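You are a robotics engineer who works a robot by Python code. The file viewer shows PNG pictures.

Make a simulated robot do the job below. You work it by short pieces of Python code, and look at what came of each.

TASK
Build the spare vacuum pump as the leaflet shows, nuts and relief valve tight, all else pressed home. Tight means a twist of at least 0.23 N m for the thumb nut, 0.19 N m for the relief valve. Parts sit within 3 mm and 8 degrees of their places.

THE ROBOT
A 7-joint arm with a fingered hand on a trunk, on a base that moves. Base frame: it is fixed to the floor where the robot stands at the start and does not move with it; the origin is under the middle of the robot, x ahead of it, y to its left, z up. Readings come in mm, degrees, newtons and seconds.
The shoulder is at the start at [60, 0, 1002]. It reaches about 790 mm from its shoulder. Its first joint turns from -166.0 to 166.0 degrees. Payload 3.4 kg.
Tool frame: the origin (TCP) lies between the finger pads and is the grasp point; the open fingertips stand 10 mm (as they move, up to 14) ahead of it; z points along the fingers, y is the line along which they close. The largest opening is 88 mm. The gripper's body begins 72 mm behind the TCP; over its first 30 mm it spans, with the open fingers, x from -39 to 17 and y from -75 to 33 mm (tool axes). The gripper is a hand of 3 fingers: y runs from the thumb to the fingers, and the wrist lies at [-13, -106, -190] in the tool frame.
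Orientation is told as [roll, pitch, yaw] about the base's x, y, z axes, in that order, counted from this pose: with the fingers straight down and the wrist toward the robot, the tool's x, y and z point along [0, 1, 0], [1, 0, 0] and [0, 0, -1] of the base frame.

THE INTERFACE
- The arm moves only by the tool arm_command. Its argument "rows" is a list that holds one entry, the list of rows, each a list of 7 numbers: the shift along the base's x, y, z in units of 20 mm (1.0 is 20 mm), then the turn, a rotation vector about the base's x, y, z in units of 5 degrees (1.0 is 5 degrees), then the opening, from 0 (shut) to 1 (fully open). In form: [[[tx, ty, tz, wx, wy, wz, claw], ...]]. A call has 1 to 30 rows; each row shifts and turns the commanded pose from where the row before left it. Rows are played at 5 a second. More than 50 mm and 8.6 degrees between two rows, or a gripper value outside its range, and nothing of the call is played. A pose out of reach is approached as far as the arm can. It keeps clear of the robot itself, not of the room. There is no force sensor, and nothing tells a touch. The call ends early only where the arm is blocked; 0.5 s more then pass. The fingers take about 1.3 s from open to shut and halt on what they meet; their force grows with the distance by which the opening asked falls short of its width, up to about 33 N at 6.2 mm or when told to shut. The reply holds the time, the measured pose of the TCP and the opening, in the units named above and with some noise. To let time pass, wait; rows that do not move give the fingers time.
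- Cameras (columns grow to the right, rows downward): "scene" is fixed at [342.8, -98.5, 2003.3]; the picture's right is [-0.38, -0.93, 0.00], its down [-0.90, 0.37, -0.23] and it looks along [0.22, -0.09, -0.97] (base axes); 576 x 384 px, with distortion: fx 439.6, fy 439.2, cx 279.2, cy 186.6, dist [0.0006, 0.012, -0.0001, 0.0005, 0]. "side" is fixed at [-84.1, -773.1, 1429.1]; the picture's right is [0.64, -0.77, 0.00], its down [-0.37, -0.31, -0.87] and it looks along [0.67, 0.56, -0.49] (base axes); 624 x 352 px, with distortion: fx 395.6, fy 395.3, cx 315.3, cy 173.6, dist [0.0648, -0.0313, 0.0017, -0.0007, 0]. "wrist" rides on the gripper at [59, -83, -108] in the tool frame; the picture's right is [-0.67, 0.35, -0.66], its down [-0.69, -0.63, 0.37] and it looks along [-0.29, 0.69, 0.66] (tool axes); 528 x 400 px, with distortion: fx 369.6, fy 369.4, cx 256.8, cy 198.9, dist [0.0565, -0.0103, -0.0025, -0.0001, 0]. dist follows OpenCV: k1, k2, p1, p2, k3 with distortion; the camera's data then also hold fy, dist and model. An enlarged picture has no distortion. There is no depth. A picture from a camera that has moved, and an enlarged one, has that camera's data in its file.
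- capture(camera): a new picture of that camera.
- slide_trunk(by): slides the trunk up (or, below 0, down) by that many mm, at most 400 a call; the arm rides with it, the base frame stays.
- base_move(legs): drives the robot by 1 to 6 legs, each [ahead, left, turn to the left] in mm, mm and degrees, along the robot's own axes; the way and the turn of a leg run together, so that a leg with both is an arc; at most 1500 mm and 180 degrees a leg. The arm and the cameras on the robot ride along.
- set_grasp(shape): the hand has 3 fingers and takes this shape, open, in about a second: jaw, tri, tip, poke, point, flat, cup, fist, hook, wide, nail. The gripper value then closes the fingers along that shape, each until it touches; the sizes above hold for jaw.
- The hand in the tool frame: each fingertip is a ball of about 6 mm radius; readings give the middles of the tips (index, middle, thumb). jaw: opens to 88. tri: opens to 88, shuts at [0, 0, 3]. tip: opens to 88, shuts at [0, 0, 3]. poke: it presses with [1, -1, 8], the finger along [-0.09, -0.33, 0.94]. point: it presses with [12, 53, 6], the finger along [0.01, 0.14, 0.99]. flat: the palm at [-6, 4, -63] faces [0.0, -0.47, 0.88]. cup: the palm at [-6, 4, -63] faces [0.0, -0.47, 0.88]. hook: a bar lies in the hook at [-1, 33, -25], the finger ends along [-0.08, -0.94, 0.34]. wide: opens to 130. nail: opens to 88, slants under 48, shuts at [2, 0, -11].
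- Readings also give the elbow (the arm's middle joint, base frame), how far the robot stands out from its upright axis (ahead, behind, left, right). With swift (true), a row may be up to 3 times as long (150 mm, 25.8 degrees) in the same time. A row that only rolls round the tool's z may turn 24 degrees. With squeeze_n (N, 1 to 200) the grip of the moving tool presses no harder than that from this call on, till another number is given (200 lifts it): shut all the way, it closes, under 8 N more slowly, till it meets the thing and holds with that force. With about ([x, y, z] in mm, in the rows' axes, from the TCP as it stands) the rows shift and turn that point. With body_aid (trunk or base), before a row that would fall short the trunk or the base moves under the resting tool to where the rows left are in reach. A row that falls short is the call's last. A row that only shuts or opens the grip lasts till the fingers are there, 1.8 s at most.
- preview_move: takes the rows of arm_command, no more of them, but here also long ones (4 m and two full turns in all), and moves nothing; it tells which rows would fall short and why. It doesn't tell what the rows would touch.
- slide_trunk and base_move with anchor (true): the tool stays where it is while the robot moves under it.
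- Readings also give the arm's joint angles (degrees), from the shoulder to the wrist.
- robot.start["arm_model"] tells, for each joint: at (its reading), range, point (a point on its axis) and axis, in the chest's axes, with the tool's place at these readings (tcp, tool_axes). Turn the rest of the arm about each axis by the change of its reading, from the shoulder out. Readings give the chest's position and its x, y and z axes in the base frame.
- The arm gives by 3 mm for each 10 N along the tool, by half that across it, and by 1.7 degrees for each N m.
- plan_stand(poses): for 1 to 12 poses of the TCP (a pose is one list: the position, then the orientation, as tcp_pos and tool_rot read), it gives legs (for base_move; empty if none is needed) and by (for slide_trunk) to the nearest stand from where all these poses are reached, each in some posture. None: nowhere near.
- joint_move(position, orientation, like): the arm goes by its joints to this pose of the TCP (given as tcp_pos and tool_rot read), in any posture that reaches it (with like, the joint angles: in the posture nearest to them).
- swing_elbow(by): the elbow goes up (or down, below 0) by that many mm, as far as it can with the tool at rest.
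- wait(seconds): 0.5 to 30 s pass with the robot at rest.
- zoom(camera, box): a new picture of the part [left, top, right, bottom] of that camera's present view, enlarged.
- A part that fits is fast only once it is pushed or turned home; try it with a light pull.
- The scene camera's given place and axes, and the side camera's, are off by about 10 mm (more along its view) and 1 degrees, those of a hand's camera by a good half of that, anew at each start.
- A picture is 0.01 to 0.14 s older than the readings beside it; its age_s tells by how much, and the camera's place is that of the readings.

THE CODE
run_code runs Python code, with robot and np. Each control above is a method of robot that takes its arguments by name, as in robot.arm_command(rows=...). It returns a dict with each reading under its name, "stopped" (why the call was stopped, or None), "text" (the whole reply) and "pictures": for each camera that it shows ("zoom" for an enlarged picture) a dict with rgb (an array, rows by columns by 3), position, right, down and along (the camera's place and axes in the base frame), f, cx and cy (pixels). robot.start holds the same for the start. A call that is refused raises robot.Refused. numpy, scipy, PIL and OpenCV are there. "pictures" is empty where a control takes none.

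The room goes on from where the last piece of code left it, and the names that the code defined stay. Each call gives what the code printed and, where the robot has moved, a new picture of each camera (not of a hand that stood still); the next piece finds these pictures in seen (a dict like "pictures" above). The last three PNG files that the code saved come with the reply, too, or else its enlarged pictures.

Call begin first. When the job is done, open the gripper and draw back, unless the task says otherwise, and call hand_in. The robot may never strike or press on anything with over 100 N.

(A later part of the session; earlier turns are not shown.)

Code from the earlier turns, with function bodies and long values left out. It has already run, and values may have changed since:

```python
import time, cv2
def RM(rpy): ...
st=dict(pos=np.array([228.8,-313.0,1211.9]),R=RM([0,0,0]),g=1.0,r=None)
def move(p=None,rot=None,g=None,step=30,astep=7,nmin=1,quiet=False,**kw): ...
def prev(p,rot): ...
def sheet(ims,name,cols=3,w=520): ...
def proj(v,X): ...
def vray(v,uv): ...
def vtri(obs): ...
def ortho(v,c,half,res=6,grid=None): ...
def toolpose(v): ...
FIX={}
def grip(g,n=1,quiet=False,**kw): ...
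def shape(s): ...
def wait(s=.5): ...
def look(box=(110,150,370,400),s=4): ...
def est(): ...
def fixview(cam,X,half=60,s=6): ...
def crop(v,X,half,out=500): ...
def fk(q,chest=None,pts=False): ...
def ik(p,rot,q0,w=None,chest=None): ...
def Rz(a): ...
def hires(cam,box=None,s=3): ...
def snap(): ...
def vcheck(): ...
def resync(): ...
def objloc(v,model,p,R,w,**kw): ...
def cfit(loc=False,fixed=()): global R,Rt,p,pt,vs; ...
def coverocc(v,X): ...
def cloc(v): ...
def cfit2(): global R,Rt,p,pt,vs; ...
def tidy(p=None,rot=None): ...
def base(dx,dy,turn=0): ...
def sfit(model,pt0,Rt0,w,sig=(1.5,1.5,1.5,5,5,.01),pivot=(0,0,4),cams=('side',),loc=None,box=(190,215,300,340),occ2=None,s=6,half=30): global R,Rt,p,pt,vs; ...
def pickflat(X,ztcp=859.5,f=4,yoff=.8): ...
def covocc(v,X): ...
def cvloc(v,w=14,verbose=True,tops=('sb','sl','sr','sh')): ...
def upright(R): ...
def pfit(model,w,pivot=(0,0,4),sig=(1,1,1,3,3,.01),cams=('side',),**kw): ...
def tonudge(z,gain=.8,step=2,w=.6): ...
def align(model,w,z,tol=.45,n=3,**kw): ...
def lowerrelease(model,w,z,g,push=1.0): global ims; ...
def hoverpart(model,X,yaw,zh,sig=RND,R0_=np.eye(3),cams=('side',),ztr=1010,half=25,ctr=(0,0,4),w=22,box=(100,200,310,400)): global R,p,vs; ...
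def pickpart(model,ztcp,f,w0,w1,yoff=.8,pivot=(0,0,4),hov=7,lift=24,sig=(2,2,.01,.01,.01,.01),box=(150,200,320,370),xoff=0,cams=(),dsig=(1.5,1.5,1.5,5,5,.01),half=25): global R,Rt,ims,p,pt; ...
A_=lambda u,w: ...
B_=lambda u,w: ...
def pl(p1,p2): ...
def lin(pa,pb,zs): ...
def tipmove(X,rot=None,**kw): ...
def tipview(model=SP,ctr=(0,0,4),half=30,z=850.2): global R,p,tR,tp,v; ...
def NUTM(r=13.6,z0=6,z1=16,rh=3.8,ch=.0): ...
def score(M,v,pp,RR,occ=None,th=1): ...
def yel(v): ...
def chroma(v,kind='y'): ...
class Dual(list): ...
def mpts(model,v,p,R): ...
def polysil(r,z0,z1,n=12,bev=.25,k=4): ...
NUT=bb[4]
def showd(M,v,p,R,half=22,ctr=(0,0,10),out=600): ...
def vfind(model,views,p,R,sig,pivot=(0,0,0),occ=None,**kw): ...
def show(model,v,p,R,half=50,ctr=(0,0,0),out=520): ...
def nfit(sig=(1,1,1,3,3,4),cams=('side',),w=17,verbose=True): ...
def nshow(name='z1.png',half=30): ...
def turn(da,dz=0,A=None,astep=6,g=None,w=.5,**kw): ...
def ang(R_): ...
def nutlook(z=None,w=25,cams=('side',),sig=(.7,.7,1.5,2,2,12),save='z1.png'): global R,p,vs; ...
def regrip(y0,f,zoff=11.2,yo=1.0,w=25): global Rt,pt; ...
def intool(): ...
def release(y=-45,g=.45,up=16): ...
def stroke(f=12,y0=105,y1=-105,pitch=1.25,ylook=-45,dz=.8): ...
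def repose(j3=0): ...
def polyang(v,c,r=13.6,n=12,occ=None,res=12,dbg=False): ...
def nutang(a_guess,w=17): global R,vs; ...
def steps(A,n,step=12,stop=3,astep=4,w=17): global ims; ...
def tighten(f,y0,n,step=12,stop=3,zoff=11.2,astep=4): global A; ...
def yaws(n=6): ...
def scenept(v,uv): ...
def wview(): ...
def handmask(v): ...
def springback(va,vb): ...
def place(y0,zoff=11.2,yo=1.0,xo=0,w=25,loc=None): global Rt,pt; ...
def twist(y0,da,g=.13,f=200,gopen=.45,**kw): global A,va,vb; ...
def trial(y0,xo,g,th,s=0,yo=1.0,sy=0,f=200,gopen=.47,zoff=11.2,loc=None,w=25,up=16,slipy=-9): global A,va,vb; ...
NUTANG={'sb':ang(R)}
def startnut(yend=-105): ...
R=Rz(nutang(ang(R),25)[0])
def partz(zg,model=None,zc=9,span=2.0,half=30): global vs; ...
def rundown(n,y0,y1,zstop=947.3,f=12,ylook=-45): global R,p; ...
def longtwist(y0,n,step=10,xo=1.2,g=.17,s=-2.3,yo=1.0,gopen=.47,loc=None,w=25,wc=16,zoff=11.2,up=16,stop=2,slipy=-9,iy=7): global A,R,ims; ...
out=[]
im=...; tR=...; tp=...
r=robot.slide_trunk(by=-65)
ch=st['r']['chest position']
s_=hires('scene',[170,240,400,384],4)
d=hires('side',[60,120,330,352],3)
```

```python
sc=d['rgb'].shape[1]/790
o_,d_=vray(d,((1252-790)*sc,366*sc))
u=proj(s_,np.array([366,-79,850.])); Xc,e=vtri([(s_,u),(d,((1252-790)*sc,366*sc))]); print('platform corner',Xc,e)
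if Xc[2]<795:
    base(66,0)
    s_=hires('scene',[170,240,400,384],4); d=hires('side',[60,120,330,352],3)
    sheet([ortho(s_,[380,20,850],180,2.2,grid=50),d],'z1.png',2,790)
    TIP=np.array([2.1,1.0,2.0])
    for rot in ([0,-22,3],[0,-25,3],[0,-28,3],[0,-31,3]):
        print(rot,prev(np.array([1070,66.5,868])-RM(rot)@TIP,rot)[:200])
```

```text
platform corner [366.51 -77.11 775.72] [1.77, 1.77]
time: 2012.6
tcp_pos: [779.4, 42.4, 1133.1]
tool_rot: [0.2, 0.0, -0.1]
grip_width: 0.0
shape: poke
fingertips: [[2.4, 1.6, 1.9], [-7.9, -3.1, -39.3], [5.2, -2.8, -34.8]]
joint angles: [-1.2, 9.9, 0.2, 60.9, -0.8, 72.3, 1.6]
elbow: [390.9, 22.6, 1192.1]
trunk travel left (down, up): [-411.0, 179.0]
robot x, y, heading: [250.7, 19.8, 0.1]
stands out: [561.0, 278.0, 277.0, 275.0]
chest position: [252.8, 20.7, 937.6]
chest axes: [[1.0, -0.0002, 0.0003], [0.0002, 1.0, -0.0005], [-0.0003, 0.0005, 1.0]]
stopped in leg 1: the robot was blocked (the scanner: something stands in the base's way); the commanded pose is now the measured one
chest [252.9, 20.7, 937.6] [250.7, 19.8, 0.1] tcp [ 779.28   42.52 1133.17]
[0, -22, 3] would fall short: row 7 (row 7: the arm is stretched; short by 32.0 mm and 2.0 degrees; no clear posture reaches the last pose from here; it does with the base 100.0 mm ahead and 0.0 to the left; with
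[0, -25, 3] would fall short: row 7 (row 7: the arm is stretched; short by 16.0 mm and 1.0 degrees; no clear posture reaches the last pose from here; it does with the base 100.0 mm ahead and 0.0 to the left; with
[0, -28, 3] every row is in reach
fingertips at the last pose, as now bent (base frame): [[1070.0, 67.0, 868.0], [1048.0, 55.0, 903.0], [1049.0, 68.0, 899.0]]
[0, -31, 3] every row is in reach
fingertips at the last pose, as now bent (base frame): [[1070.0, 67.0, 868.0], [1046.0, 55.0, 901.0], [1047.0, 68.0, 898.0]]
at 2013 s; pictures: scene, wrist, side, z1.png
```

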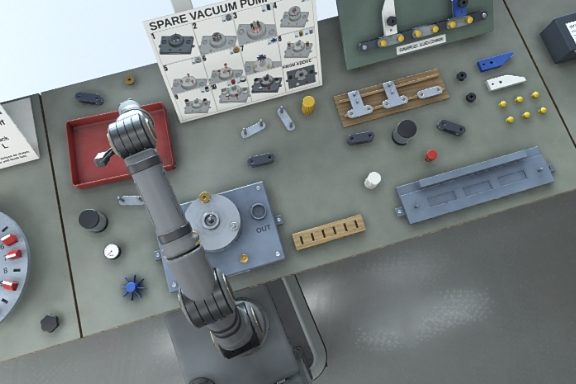

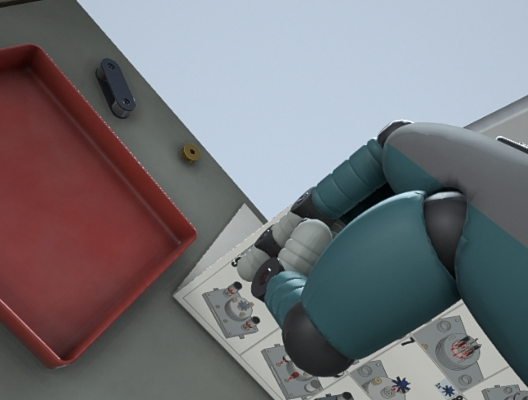

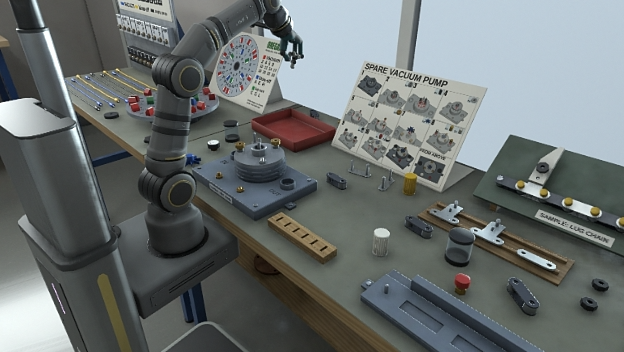

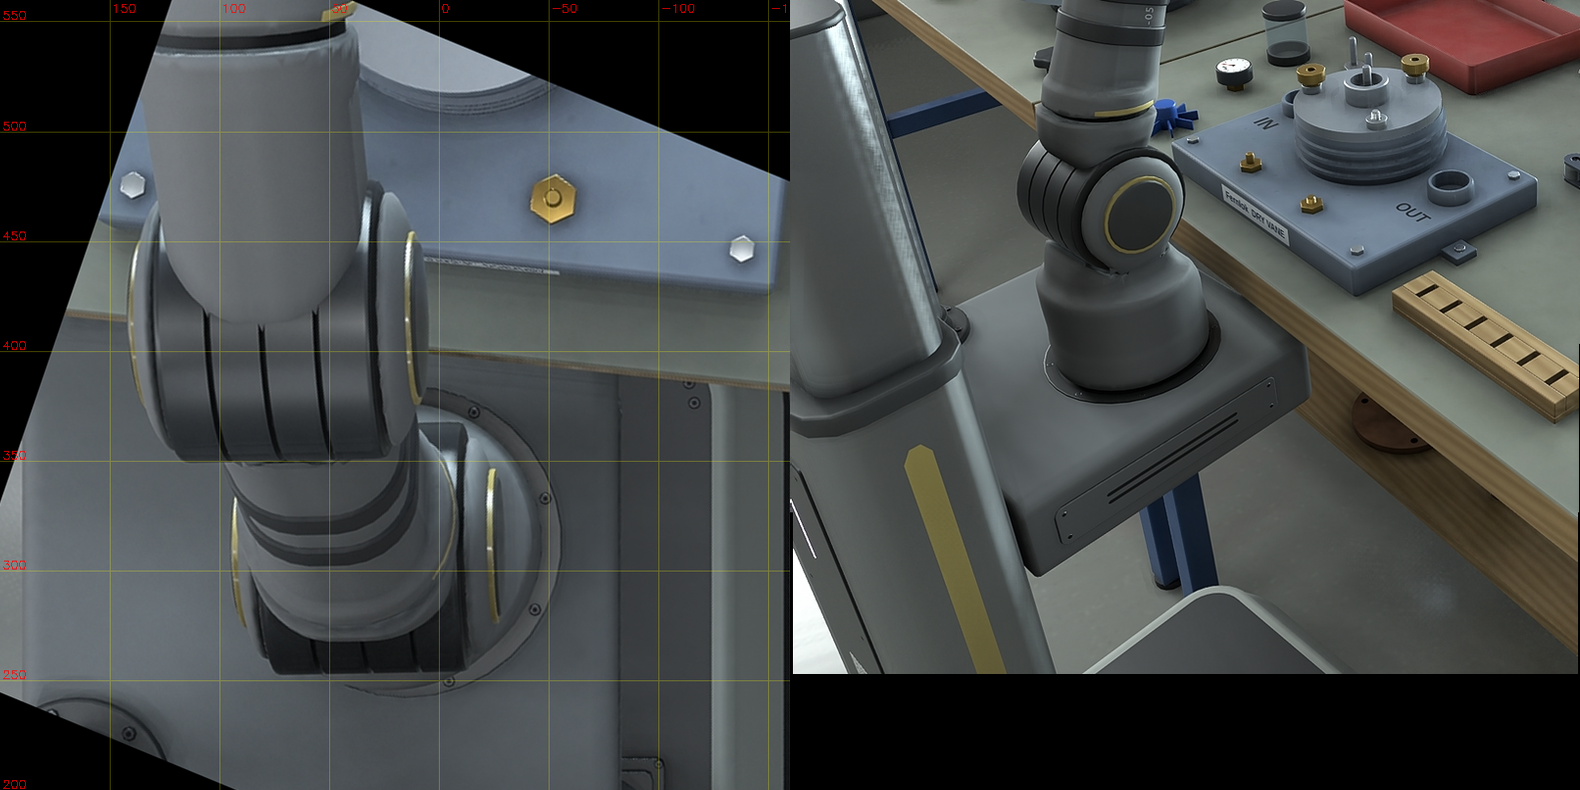

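```python
ROT=[0,-29,3]
q,e=ik(np.array([1070,66.5,866])-RM(ROT)@TIP,ROT,np.array([-3,60,0,35,0,10,0.])); print(q.round(),e,np.round(fk(q,pts=True)[2]))
best=[]
sh=np.array(st['r']['chest position'])+[60.8,0,0]
for yaw in range(-60,61,5):
  for a1 in range(-30,31,2):
    for a2 in range(0,16):
        R_=Rz(yaw)@RM([a1,-a2,0]); T=np.array([[7.3,14.5,3],[-7.3,14.5,3],[0,-17.5,3]])@R_.T
        tcp=np.array([1012,62,857.5-T[:,2].min()]); W=tcp+R_@[-13,-106,-190]
        if np.linalg.norm(W-sh)<570: best.append((np.ptp(T[:,2]).round(2),yaw,a1,a2,(T[:,2]-T[:,2].min()).round(1),W.round()))
best.sort(key=lambda k:k[0]); print(*best[:8],sep='\n')
tipmove([900,60,1030],[0,-15,3],step=20); tipmove([1000,64,960],ROT,step=15); tipmove([1055,66,905],step=10); wait()
v=look((110,150,330,380),4); tp,tR=toolpose(v)
p,R=vfind(NUT,[v],[1070,66.5,850.2],np.eye(3),(3,3,.01,.01,.01,12),(0,0,9),None)
d=fixview('side',[600,40,980],130)
sheet([show(NUT,v,p,R,50,(0,0,9),600),d],'z1.png',2,700); print('tip',tp+tR@TIP,st['r']['elbow'])
```

```text
[-2. 73.  0. 24.  3. 18. -3.] 3.4736801905166185e-13 [[ 314.   21.  784.]
 [ 314.   21.  938.]
 [ 388.   23.  961.]
 [ 572.   30.  983.]
 [ 675.   34. 1006.]
 [ 885.   42.  982.]
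 [ 948.   45.  953.]]
(np.float64(4.5), -30, 18, 4, array([4.5, 0. , 0. ]), array([ 874.,   59., 1030.]))
(np.float64(4.5), -25, 18, 4, array([4.5, 0. , 0. ]), array([ 875.,   47., 1030.]))
(np.float64(4.79), -25, 16, 5, array([4.8, 0.8, 0. ]), array([ 875.,   54., 1031.]))
(np.float64(4.98), -40, 20, 4, array([5. , 0. , 0.3]), array([ 872.,   79., 1028.]))
(np.float64(4.98), -35, 20, 4, array([5. , 0. , 0.3]), array([ 871.,   66., 1028.]))
(np.float64(4.98), -30, 20, 4, array([5. , 0. , 0.3]), array([ 871.,   54., 1028.]))
(np.float64(4.98), -25, 20, 4, array([5. , 0. , 0.3]), array([ 873.,   42., 1028.]))
(np.float64(4.98), -20, 20, 4, array([5. , 0. , 0.3]), array([ 875.,   30., 1028.]))
 t 2015.3 pos [ 898.5   58.6 1029.3] rot [0.0, -15.0, 3.0] err [-0.13  0.77 -2.37] [-0.  0. -0.] w 0.0 J [-1, 20, 1, 73, 0, 35, -1] stop None
 t 2017.6 pos [998.6  62.  960.5] rot [0.2, -28.8, 3.0] err [ 0.33  0.19 -0.76] [0.16 0.21 0.1 ] w 0.0 J [-1, 39, 2, 64, 1, 10, -2] stop None
 t 2020.4 pos [1052.2   64.   906.1] rot [0.2, -28.8, 2.9] err [-1.07  0.19 -0.16] [ 0.16  0.21 -0.  ] w 0.0 J [-2, 61, 2, 38, 0, 15, -2] stop None
fit [1070.48   65.68  850.2 ] rpy [  0.     0.   -16.97] inl [(32, 44), (11, 20)]
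tip [1053.87   66.07  905.55] [560.0, 28.9, 1036.0]
at 2021 s; pictures: scene, wrist, side, z1.png
```

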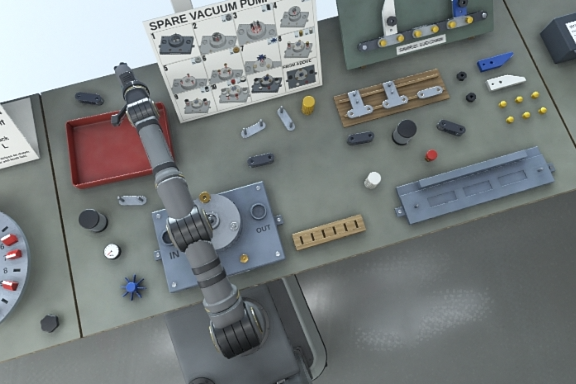

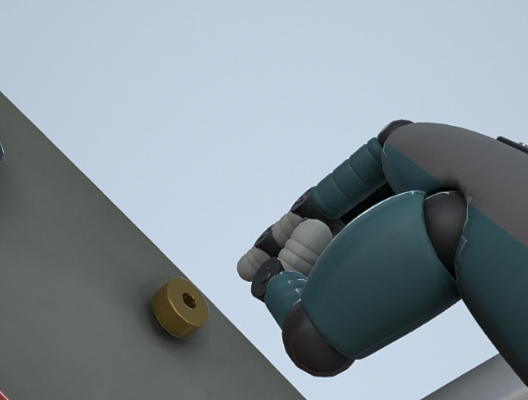

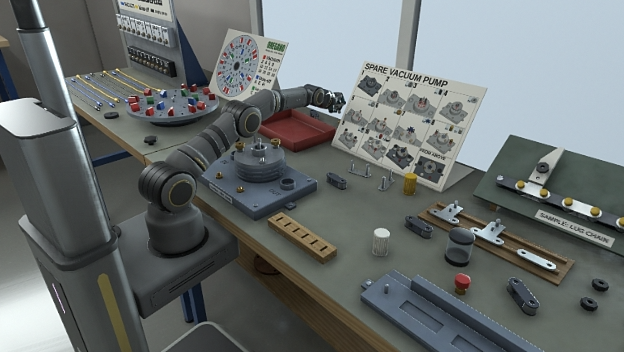

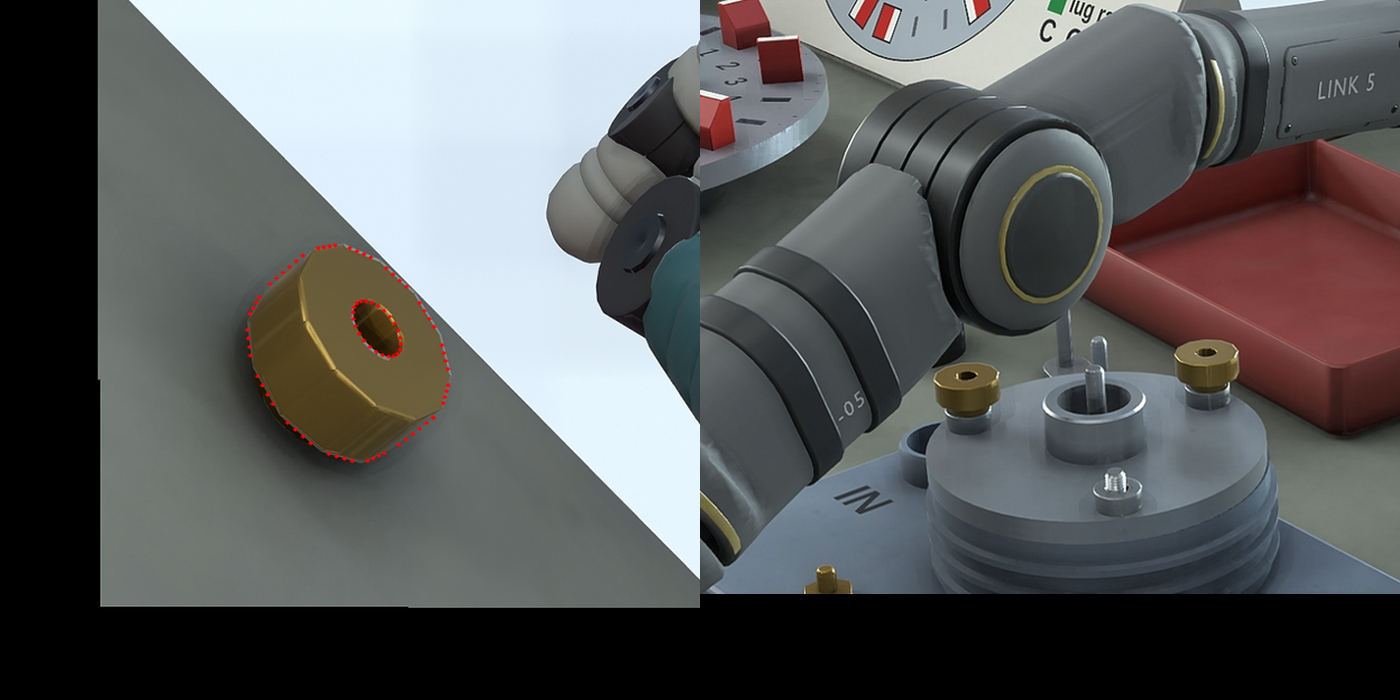

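```python
tipmove([1000,64,960],ROT,step=15); tipmove([800,50,1100],[0,0,0],step=25)
NUT3=p.copy()
def chk(ch,hd,X,rot,tip):
    R_=rot if np.ndim(rot)==2 else RM(rot); c=(np.array(ch,float),Rz(hd))
    q,e=ik(np.array(X)-R_@tip,R_,np.array([hd,60,0,35,0,20,0.]),chest=c); P=fk(q,c,pts=True)[2]; return q.round().astype(int).tolist(),round(e,1),'elbow',P[3].round()
PK=np.array([2.1,1,2]); PN=np.array([11.3,52.5,-1])
for ch,hd in (([253,21,960],0),([285,70,960],45),([275,60,960],30)):
    print(ch,hd)
    for X,rot,tip in (([1070,66,868],[0,-29,0],PK),([1070,66,868],[0,-33,0],PK),([1070,66,868],[0,-14,0],PN),([1045,64,868],[0,-28,0],PK),([1012,62,862],Rz(-30)@RM([18,-4,0]),np.zeros(3)),([1012,62,862],[0,-8,0],np.zeros(3))):
        print('  ',X,chk(ch,hd,X,rot,tip))
```

```text
t 2022.5 pos [996.6  61.3 961.4] rot [0.1, -28.8, 2.9] err [-1.67 -0.51  0.14] [ 0.08  0.2  -0.05] w 0.0 J [-1, 39, 2, 65, 1, 10, -2] stop None
 t 2025.9 pos [ 798.4   47.4 1100.4] rot [0.0, 0.0, 0.0] err [-0.6 -0.5 -1.6] [ 0. -0. -0.] w 0.0 J [-2, 12, -1, 65, -1, 66, 2] stop None
[253, 21, 960] 0
   [1070, 66, 868] ([-3, 73, 0, 28, -12, 14, 12], np.float64(0.0), 'elbow', array([ 572.,   35., 1005.]))
   [1070, 66, 868] ([-3, 69, 0, 37, -36, 5, 37], np.float64(0.0), 'elbow', array([ 568.,   35., 1024.]))
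   [1070, 66, 868] ([-2, 63, 0, 40, -4, 26, 5], np.float64(0.0), 'elbow', array([ 561.,   30., 1050.]))
   [1045, 64, 868] ([-3, 60, 0, 49, -26, 6, 28], np.float64(0.0), 'elbow', array([ 557.,   33., 1059.]))
   [1012, 62, 862] ([-4, 64, 0, 34, -15, 39, 47], np.float64(0.0), 'elbow', array([ 563.,   38., 1042.]))
   [1012, 62, 862] ([-3, 69, 0, 25, -3, 41, 4], np.float64(0.0), 'elbow', array([ 569.,   34., 1021.]))
[285, 70, 960] 45
   [1070, 66, 868] ([51, 65, 0, 41, 36, 10, -38], np.float64(0.0), 'elbow', array([ 578.,   85., 1038.]))
   [1070, 66, 868] ([51, 63, 0, 47, 92, 6, -94], np.float64(0.0), 'elbow', array([ 575.,   85., 1046.]))
   [1070, 66, 868] ([52, 58, 0, 48, 15, 23, -18], np.float64(0.0), 'elbow', array([ 566.,   82., 1068.]))
   [1045, 64, 868] ([52, 57, 0, 56, 67, 7, -70], np.float64(0.0), 'elbow', array([ 563.,   85., 1075.]))
   [1012, 62, 862] ([51, 58, 0, 45, -5, 32, 33], np.float64(0.0), 'elbow', array([ 566.,   90., 1069.]))
   [1012, 62, 862] ([52, 61, 0, 39, 8, 35, -11], np.float64(0.0), 'elbow', array([ 571.,   85., 1056.]))
[275, 60, 960] 30
   [1070, 66, 868] ([34, 65, 0, 42, 27, 8, -28], np.float64(0.0), 'elbow', array([ 577.,   73., 1041.]))
   [1070, 66, 868] ([34, 63, 0, 48, -78, -4, 77], np.float64(0.0), 'elbow', array([ 574.,   73., 1049.]))
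   [1070, 66, 868] ([35, 58, 0, 50, 10, 22, -13], np.float64(0.0), 'elbow', array([ 565.,   69., 1071.]))
   [1045, 64, 868] ([34, 56, 0, 57, 63, 4, -65], np.float64(0.0), 'elbow', array([ 562.,   72., 1077.]))
   [1012, 62, 862] ([33, 57, 0, 46, -8, 32, 37], np.float64(0.0), 'elbow', array([ 565.,   77., 1072.]))
   [1012, 62, 862] ([34, 60, 0, 41, 5, 34, -7], np.float64(0.0), 'elbow', array([ 570.,   72., 1060.]))
at 2026 s; pictures: scene, wrist, side
```

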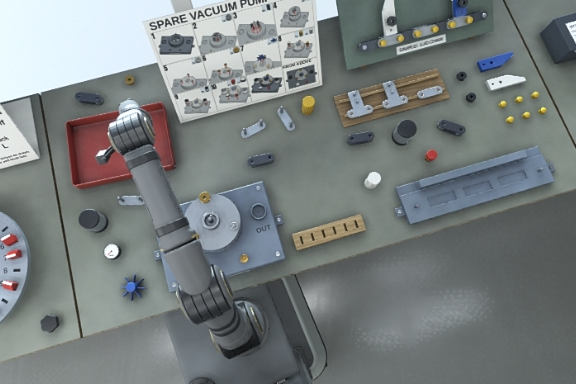

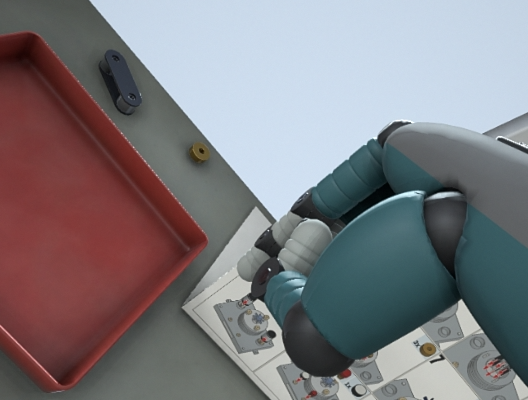

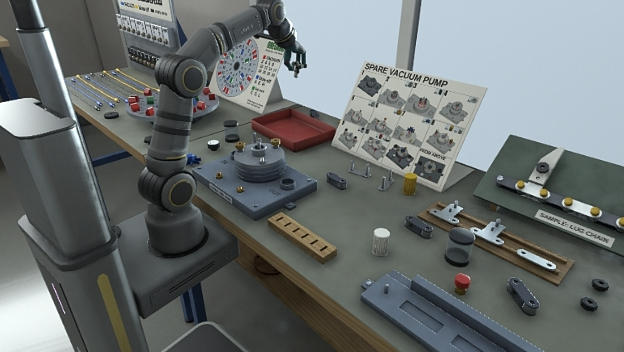

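```python
r=robot.slide_trunk(by=20); st['r']=r; wait(); resync(); print(st['r']['chest position'],r['stopped'])
shape('cup'); wait(); print(st['g'],st['r']['fingertips'])
TIP=np.array([-8.0,92.5,-19.3])
CAPS={'tip':(TIP,6.5),'dip':([-9,77,-28],7.5),'pip':([-9,58,-41],8.5),'mcp':([-8,25,-63],9.5),'idx':([15.6,80.4,-21.5],7),'thumb':([45,34,-28],7.5),'tip2':([42,17,-42],8.5),'tmcp':([35,0,-52],10),'palm':([-10,-20,-80],12),'flange':([-10,-72,-92],3),'cam':([59,-83,-108],22)}
ch=st['r']['chest position']
for X,rot in (([1070.5,66,868.5],[28,5,-22]),([1040,64,868.5],[28,13,-25]),([1012,62,868.5],[28,21,-28])):
    print(X,chk(ch,0,X,rot,TIP)); R_=RM(rot)
    print('   ',{k:(np.array(X)+R_@(np.array(c)-TIP)-[0,0,r_]).round().astype(int).tolist() for k,(c,r_) in CAPS.items()})
```

```text
[252.9, 20.2, 955.5] None
cup 57.1 [[14.2, 79.4, -17.4], [-7.8, 88.2, -15.7], [44.1, 31.8, -28.6]]
1.0 [[15.4, 82.7, -22.1], [-7.6, 91.1, -15.5], [45.1, 34.5, -28.9]]
[1070.5, 66, 868.5] ([-4, 60, 0, 40, 9, 40, 31], np.float64(0.0), 'elbow', array([ 557.,   36., 1054.]))
    {'tip': [1070, 66, 862], 'dip': [1055, 67, 870], 'pip': [1036, 68, 882], 'mcp': [1004, 71, 903], 'idx': [1068, 88, 876], 'thumb': [1035, 126, 899], 'tip2': [1017, 124, 910], 'tmcp': [997, 120, 915], 'palm': [960, 78, 919], 'flange': [910, 92, 943], 'cam': [924, 144, 971]}
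[1040, 64, 868.5] ([-4, 56, 0, 43, 10, 47, 37], np.float64(0.0), 'elbow', array([ 548.,   35., 1073.]))
    {'tip': [1040, 64, 862], 'dip': [1026, 65, 872], 'pip': [1009, 66, 886], 'mcp': [980, 70, 912], 'idx': [1040, 86, 877], 'thumb': [1013, 124, 906], 'tip2': [996, 121, 919], 'tmcp': [978, 118, 927], 'palm': [939, 78, 933], 'flange': [892, 93, 964], 'cam': [915, 142, 993]}
[1012, 62, 868.5] ([-3, 54, 0, 43, 11, 56, 41], np.float64(0.0), 'elbow', array([ 544.,   33., 1082.]))
    {'tip': [1012, 62, 862], 'dip': [999, 63, 873], 'pip': [984, 64, 890], 'mcp': [959, 67, 919], 'idx': [1015, 83, 878], 'thumb': [994, 120, 912], 'tip2': [979, 117, 928], 'tmcp': [962, 114, 937], 'palm': [922, 76, 946], 'flange': [880, 92, 984], 'cam': [910, 136, 1012]}
at 2029 s; pictures: scene, wrist, side, 8049_zoom.png
```

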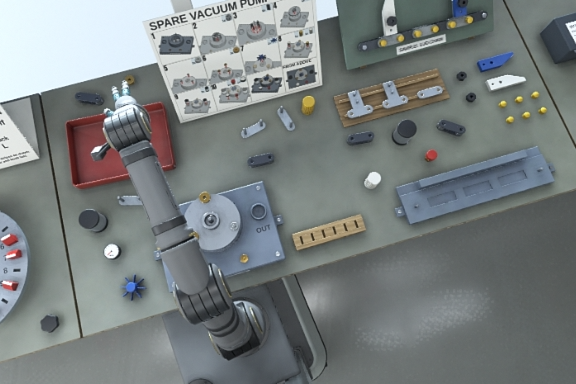

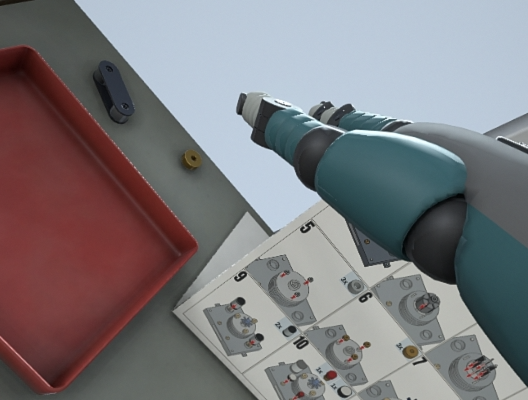

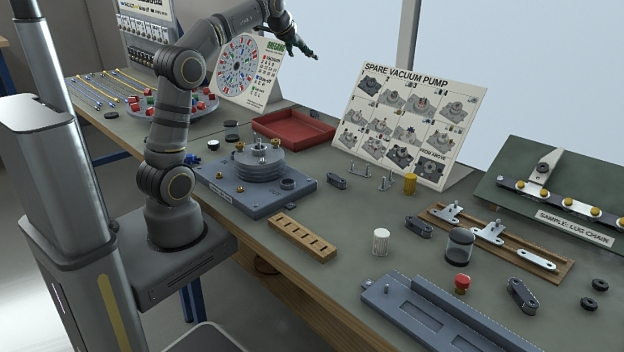

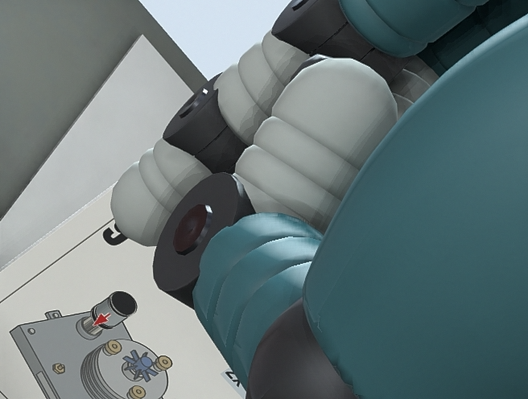

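```python
def tipshow(half=28,cams=('side','scene'),extra=None):
    tp,tR=est(); T=tp+tR@TIP; o=[]
    for c in cams:
        k=fixview(c,T,half+15); k['rgb']=k['rgb'].copy(); u=proj(k,T); rr=np.linalg.norm(proj(k,T+6*np.cross([0,0,1],T-FIX[c][0])/np.linalg.norm(np.cross([0,0,1],T-FIX[c][0])))-u)
        im=crop(k,T,half,500); im=im['rgb'] if isinstance(im,dict) else im; im=np.ascontiguousarray(im); cv2.circle(im,(250,250),int(6/half*250),(0,255,0),1); o.append(im)
    print('tip',T,st['r']['fingertips'],'elbow',st['r']['elbow']); return o
tipmove([900,60,1020],[28,5,-22],step=20); wait(); o1=tipshow()
tipmove([1040,65,940],step=15); tipmove([1068,66,895],step=8); wait(); o2=tipshow(cams=('scene',))
v=look((150,100,350,300),4)
sheet(o1+o2+[v],'z1.png',4,450)
```

```text
t 2030.7 pos [ 820.   110.5 1014.4] rot [27.8, 4.7, -21.9] err [ 0.47  0.6  -0.43] [-0.3  -0.2   0.12] w 60.0 J [-6, 9, -1, 92, 9, 39, 32] stop None
tip [ 900.06   61.09 1019.84] [[15.9, 81.4, -21.4], [-7.6, 91.1, -15.5], [45.1, 34.5, -28.9]] elbow [389.1, 29.0, 1208.7]
 t 2034.4 pos [960.  113.9 933.7] rot [27.9, 4.9, -21.9] err [ 0.47 -1.   -1.13] [-0.13 -0.06  0.11] w 60.0 J [-4, 47, -1, 50, 10, 42, 31] stop None
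 t 2036.3 pos [988.3 114.7 889.5] rot [27.8, 5.0, -21.9] err [ 0.77 -1.2  -0.33] [-0.18  0.07  0.12] w 60.0 J [-4, 59, -1, 37, 10, 44, 31] stop None
tip [1068.87   65.    895.39] [[15.9, 81.4, -21.4], [-7.6, 91.1, -15.5], [45.1, 34.5, -28.9]] elbow [553.9, 36.7, 1061.2]
at 2037 s; pictures: scene, wrist, side, z1.png
```

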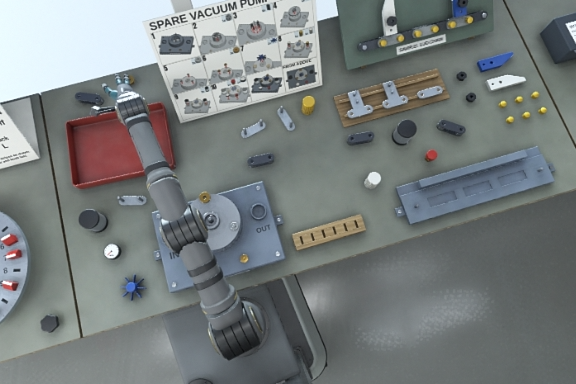

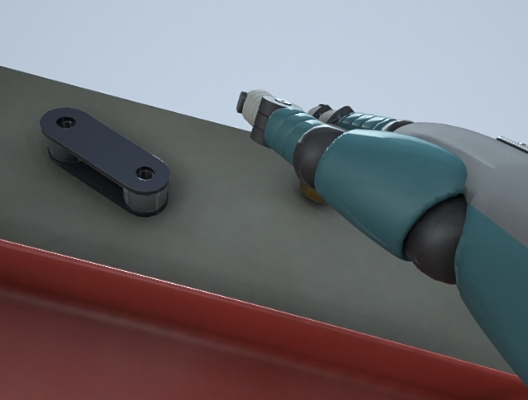

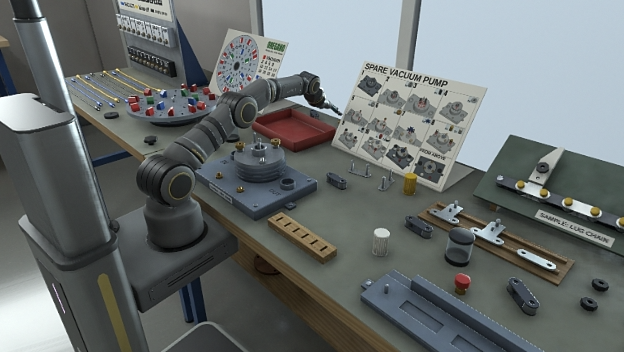

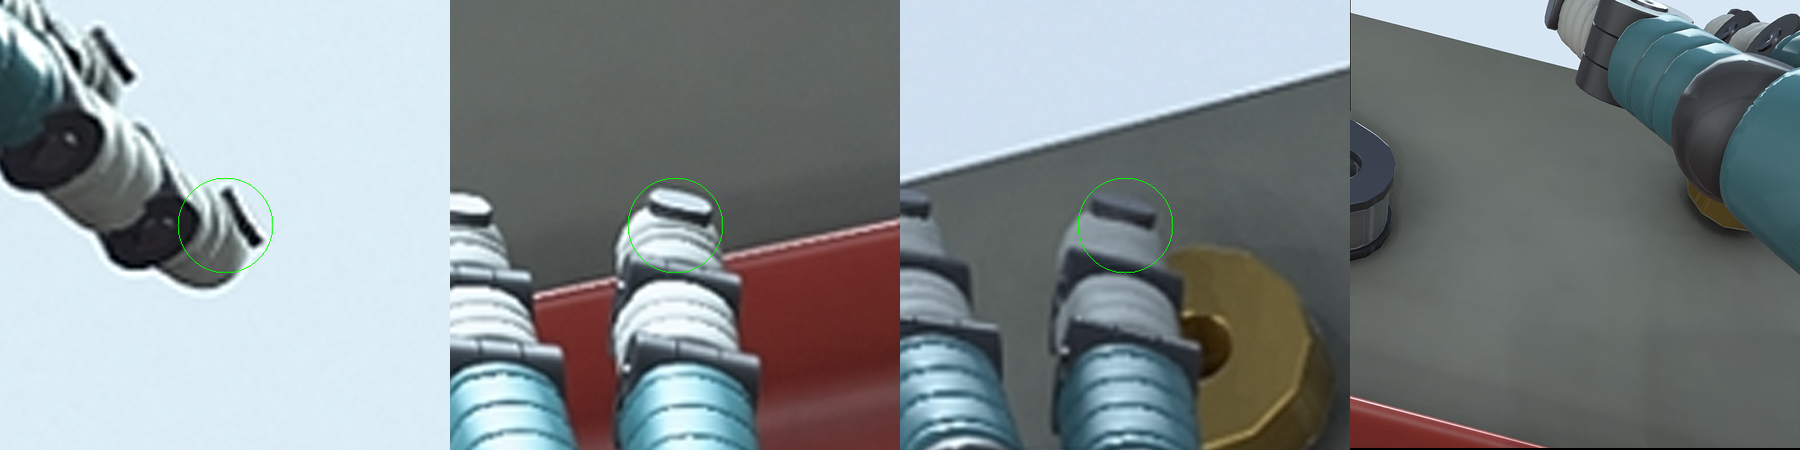

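```python
TIP=np.array([-7.6,90.8,-16.8])
tipmove([1070.5,66.7,878],step=5); wait(.6); o1=tipshow(cams=('scene',))
tp,tR=est(); e=np.array([1071,65.7,867])-(tp+tR@TIP); move(st['pos']+e,step=2.5); wait(.6); o1+=tipshow(cams=('scene',))
T0=st['pos']+st['R']@TIP
tipmove(T0+[-20,-1,0],[28,10,-24],step=3,astep=1); wait(.6); o1+=tipshow(cams=('scene',))
sheet(o1,'z1.png',3,450)
```

```text
t 2038.1 pos [992.7 115.4 874.5] rot [27.9, 4.9, -21.9] err [ 1.51  0.91 -0.19] [-0.13 -0.06  0.11] w 60.0 J [-4, 61, -1, 36, 10, 42, 31] stop None
tip [1071.46   67.85  878.94] [[15.9, 81.4, -21.4], [-7.6, 91.1, -15.5], [45.1, 34.5, -28.9]] elbow [557.7, 36.2, 1050.2]
 t 2040.2 pos [989.9 112.  864.9] rot [27.8, 4.8, -21.8] err [-0.84 -0.33  2.15] [-0.26 -0.11  0.22] w 60.0 J [-4, 61, -1, 39, 10, 40, 30] stop None
tip [1069.98   64.43  867.83] [[15.9, 81.4, -21.4], [-7.8, 92.2, -19.8], [45.1, 34.5, -28.9]] elbow [557.6, 37.2, 1056.8]
 t 2042.9 pos [973.9 114.4 872.8] rot [28.1, 10.0, -23.9] err [1.4  0.35 2.07] [ 0.09 -0.04  0.08] w 59.5 J [-4, 57, -1, 43, 11, 44, 34] stop None
tip [1050.     63.83  867.75] [[15.9, 81.4, -21.4], [-8.0, 92.5, -21.6], [45.1, 34.5, -28.9]] elbow [550.9, 35.3, 1069.8]
at 2044 s; pictures: scene, wrist, side, z1.png
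```

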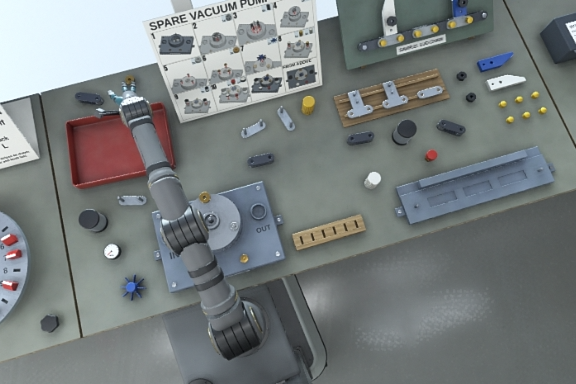

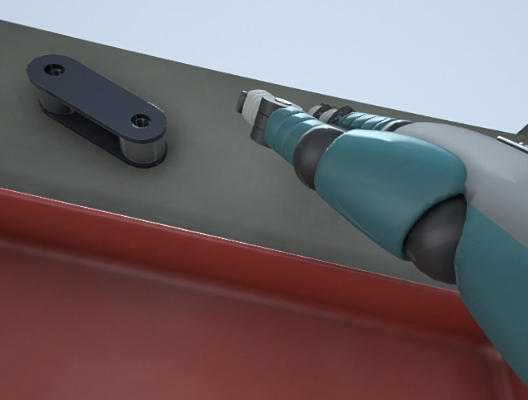

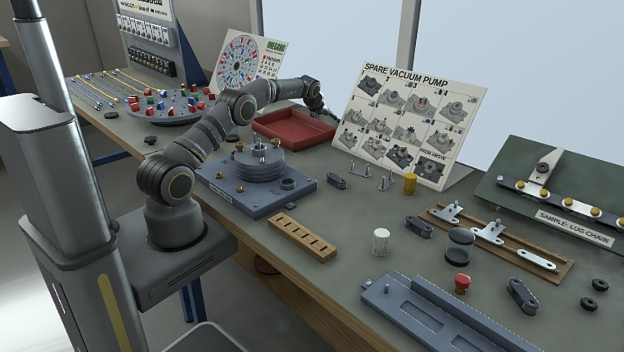

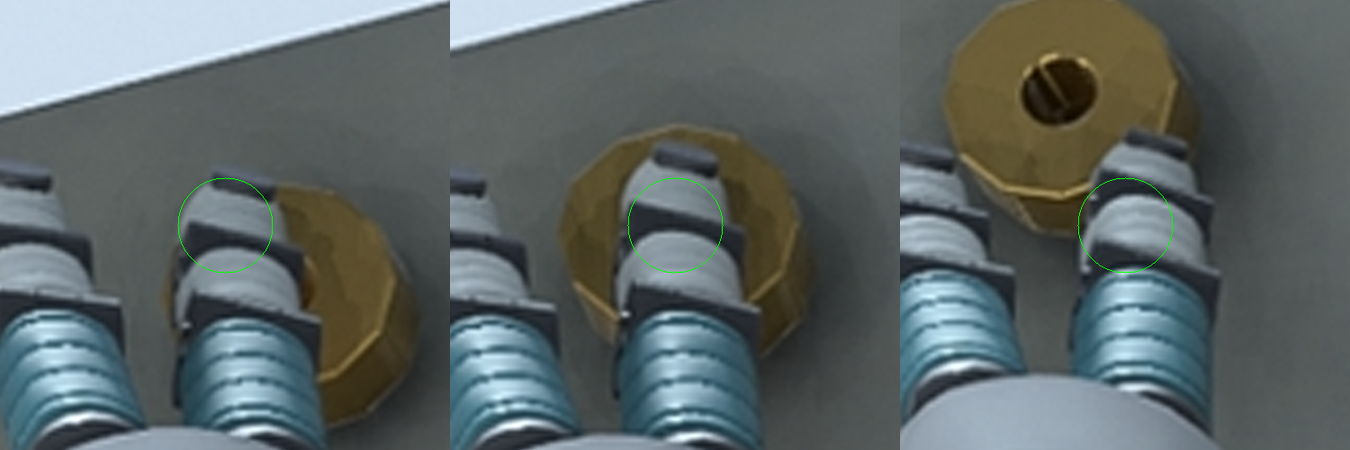

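```python
move(st['pos']+[0,0,14],step=4); wait(.6)
k=fixview('scene',[1068,66,864],30); x,o=polyang(k,np.array([1070,66.5,864.3]),res=8); print('scene nut',x, st['r']['fingertips'])
for rot in ([28,2,-20],[28,-1,-19]): print(chk(ch,0,[1091,67,865],rot,TIP))
sheet([o],'z1.png',1,400)
```

```text
t 2044.7 pos [974.2 114.3 883.6] rot [28.1, 10.0, -23.9] err [ 1.7   0.25 -1.13] [ 0.09 -0.04  0.08] w 60.3 J [-4, 58, -1, 40, 11, 47, 34] stop None
scene nut [14.64  0.8  -0.2  13.54] [[15.9, 81.4, -21.4], [-8.0, 92.5, -21.6], [45.1, 34.5, -28.9]]
([-3, 70, 0, 24, 10, 43, 29], np.float64(0.0), 'elbow', array([ 570.,   34., 1011.]))
([-3, 65, 0, 36, 12, 34, 24], np.float64(0.0), 'elbow', array([ 563.,   34., 1036.]))
at 2045 s; pictures: scene, wrist, side, z1.png
```

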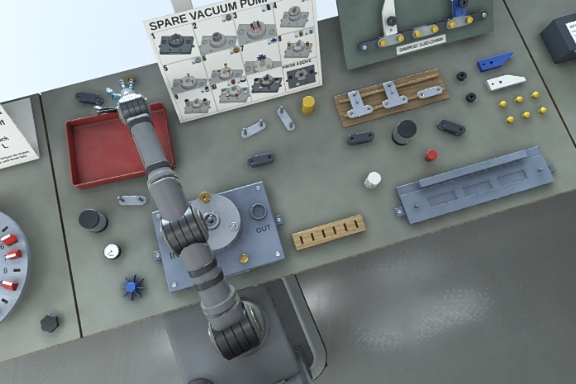

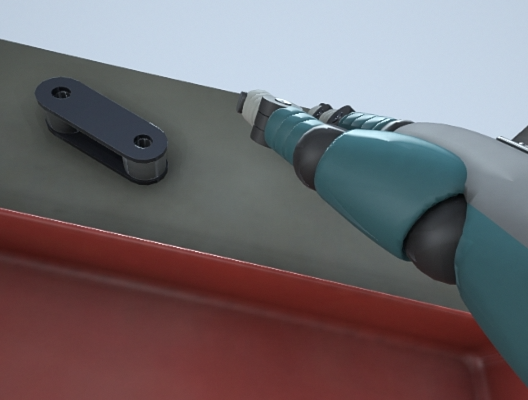

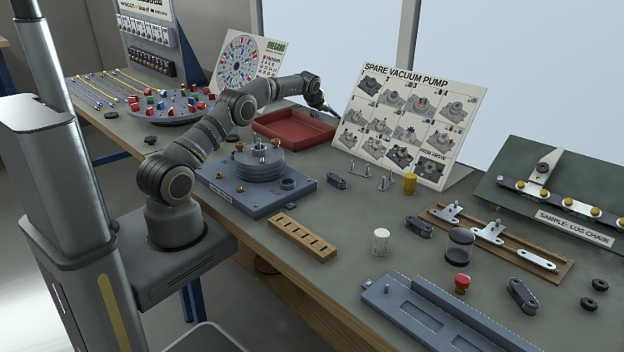

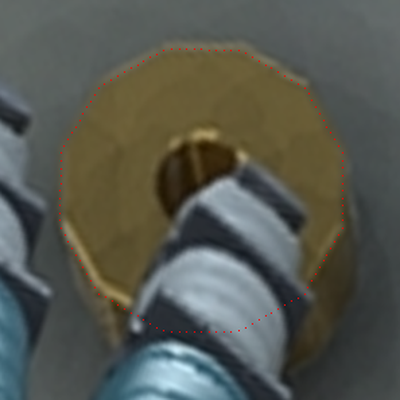

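```python
TIP=np.array([-8,92.5,-21.6])
print(chk(ch,0,[1090,66,866],[28,-.5,-19],TIP))
tipmove([1075,66,888],[28,-.5,-19],step=6,astep=2); tipmove([1089.5,66,882],step=4); wait(.6); o1=tipshow(cams=('scene',))
tp,tR=est(); e=np.array([1089.5,66,866])-(tp+tR@TIP); move(st['pos']+e,step=2.5); wait(.6); o1+=tipshow(cams=('scene',))
T0=st['pos']+st['R']@TIP
tipmove(T0+[-15,0,0],[28,3,-20],step=2.5,astep=1); wait(.6); o1+=tipshow(cams=('scene',))
sheet(o1,'z1.png',3,450)
```

```text
([-3, 65, 0, 36, 12, 34, 25], np.float64(0.0), 'elbow', array([ 563.,   34., 1036.]))
 t 2046.9 pos [994.6 110.4 870.9] rot [27.6, -0.2, -18.8] err [ 1.33 -1.94 -0.98] [-0.28  0.41  0.2 ] w 60.3 J [-2, 57, 2, 45, 11, 33, 24] stop None
 t 2048.2 pos [1007.6  111.   865.9] rot [27.8, -0.3, -19.0] err [-0.17 -1.34  0.02] [-0.12  0.25 -0.  ] w 60.3 J [-3, 64, 1, 34, 10, 37, 26] stop None
tip [1089.12   64.72  881.92] [[15.9, 81.4, -21.4], [-8.0, 92.5, -21.6], [45.1, 34.5, -28.9]] elbow [561.8, 35.1, 1039.8]
 t 2050.7 pos [1009.1  114.2  849.6] rot [27.8, -0.4, -18.9] err [ 0.95  0.58 -0.36] [-0.16  0.16  0.1 ] w 60.3 J [-3, 65, 1, 35, 10, 35, 25] stop None
tip [1090.68   67.8   865.86] [[15.9, 81.4, -21.4], [-8.2, 92.5, -20.2], [45.1, 34.5, -28.9]] elbow [560.6, 35.5, 1034.8]
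 t 2053.5 pos [994.5 113.3 856.9] rot [28.2, 2.7, -19.9] err [ 1.29 -2.02  1.27] [ 0.09 -0.35  0.09] w 60.0 J [-3, 61, 1, 41, 11, 36, 26] stop None
tip [1075.97   65.88  867.86] [[15.9, 81.4, -21.4], [-7.7, 90.9, -18.1], [45.1, 34.5, -28.9]] elbow [556.6, 34.0, 1056.3]
at 2054 s; pictures: scene, wrist, side, z1.png
```

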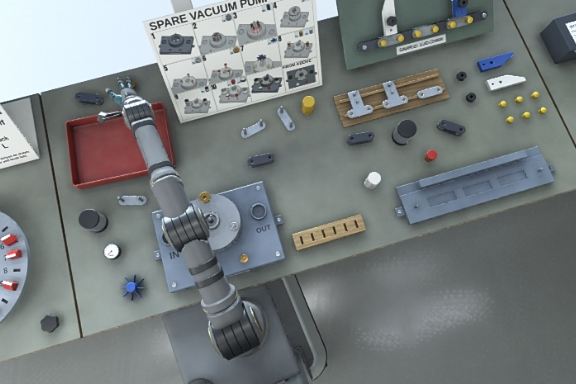

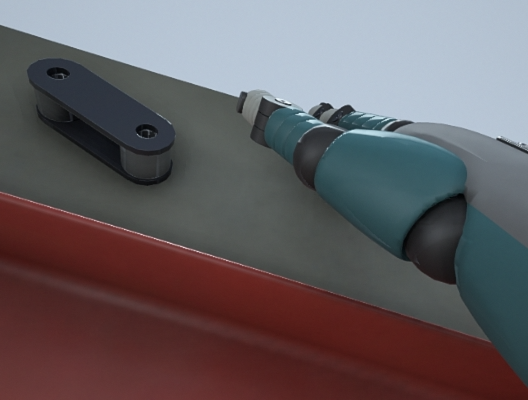

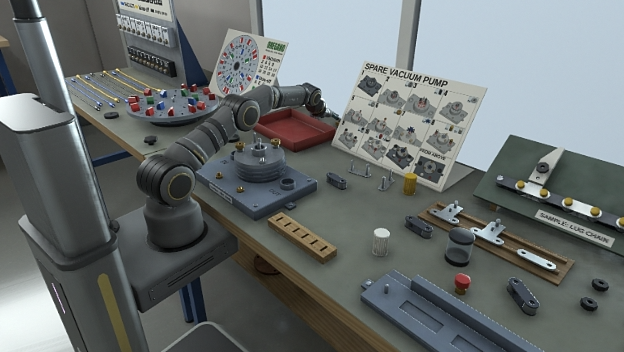

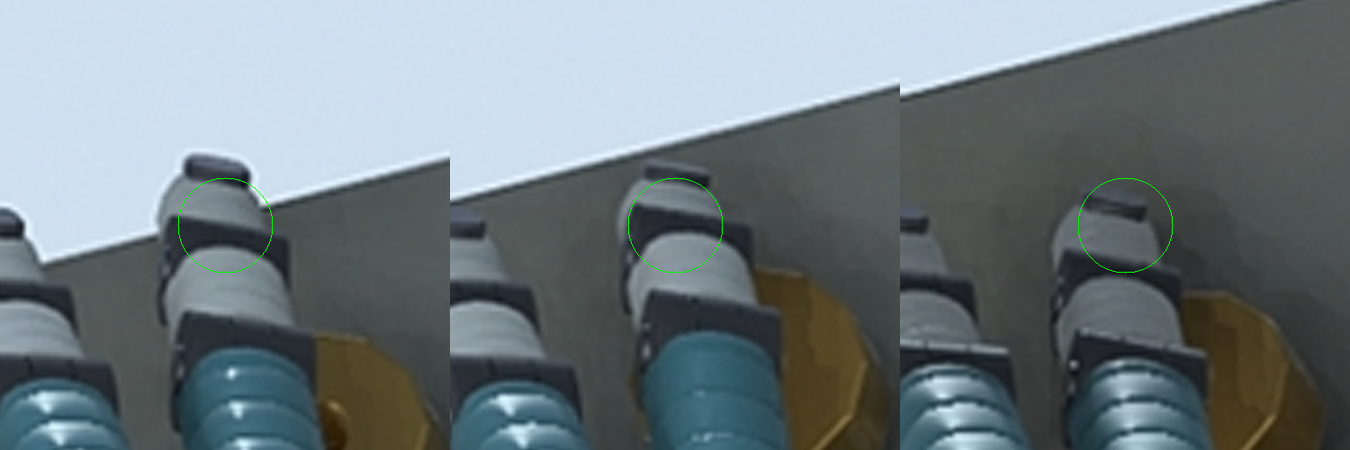

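```python
o1=[fixview('side',[1054,66,858],35)]
tipmove(T0+[-35,0,0],[28,8,-23],step=2.5,astep=1); wait(.5); o1+=tipshow(cams=('scene',))
tipmove(T0+[-55,0,0],[28,14,-25],step=2.5,astep=1); wait(.5); o1+=tipshow(cams=('scene',))
move(st['pos']+[2,0,22],step=3); tipmove([980,66,950],step=10); wait()
k=fixview('scene',[1015,64,864],40); o1+=[ortho(k,[1015,64,864.3],40,6,grid=10),fixview('side',[1015,64,858],45)]
sheet(o1,'z1.png',3,500)
```

```text
t 2057.2 pos [976.9 117.9 863.6] rot [28.0, 7.8, -22.6] err [ 1.58 -1.84 -0.19] [-0.08 -0.18  0.4 ] w 60.0 J [-4, 58, -1, 44, 11, 41, 32] stop None
tip [1056.79   66.99  866.42] [[15.5, 81.6, -21.7], [-7.7, 91.2, -20.1], [45.1, 34.5, -28.9]] elbow [551.2, 37.6, 1064.4]
 t 2060.2 pos [957.6 121.5 873.5] rot [27.8, 13.9, -24.8] err [ 0.15 -0.87 -0.1 ] [-0.22 -0.01  0.25] w 59.9 J [-4, 55, -1, 45, 12, 47, 36] stop None
tip [1034.97   66.96  866.31] [[15.5, 81.6, -21.7], [-8.5, 91.5, -19.1], [45.1, 34.5, -28.9]] elbow [546.1, 36.1, 1077.3]
 t 2062.8 pos [959.7 121.7 894.9] rot [27.8, 13.9, -24.8] err [ 0.25 -0.67 -0.7 ] [-0.22 -0.01  0.25] w 59.9 J [-4, 56, -2, 39, 11, 52, 37] stop None
 t 2065.1 pos [903.4 119.8 956.9] rot [27.8, 13.9, -24.8] err [ 0.83 -1.29 -0.62] [-0.22 -0.01  0.25] w 59.9 J [-5, 35, -2, 63, 11, 49, 37] stop None
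at 2066 s; pictures: scene, wrist, side, z1.png
```

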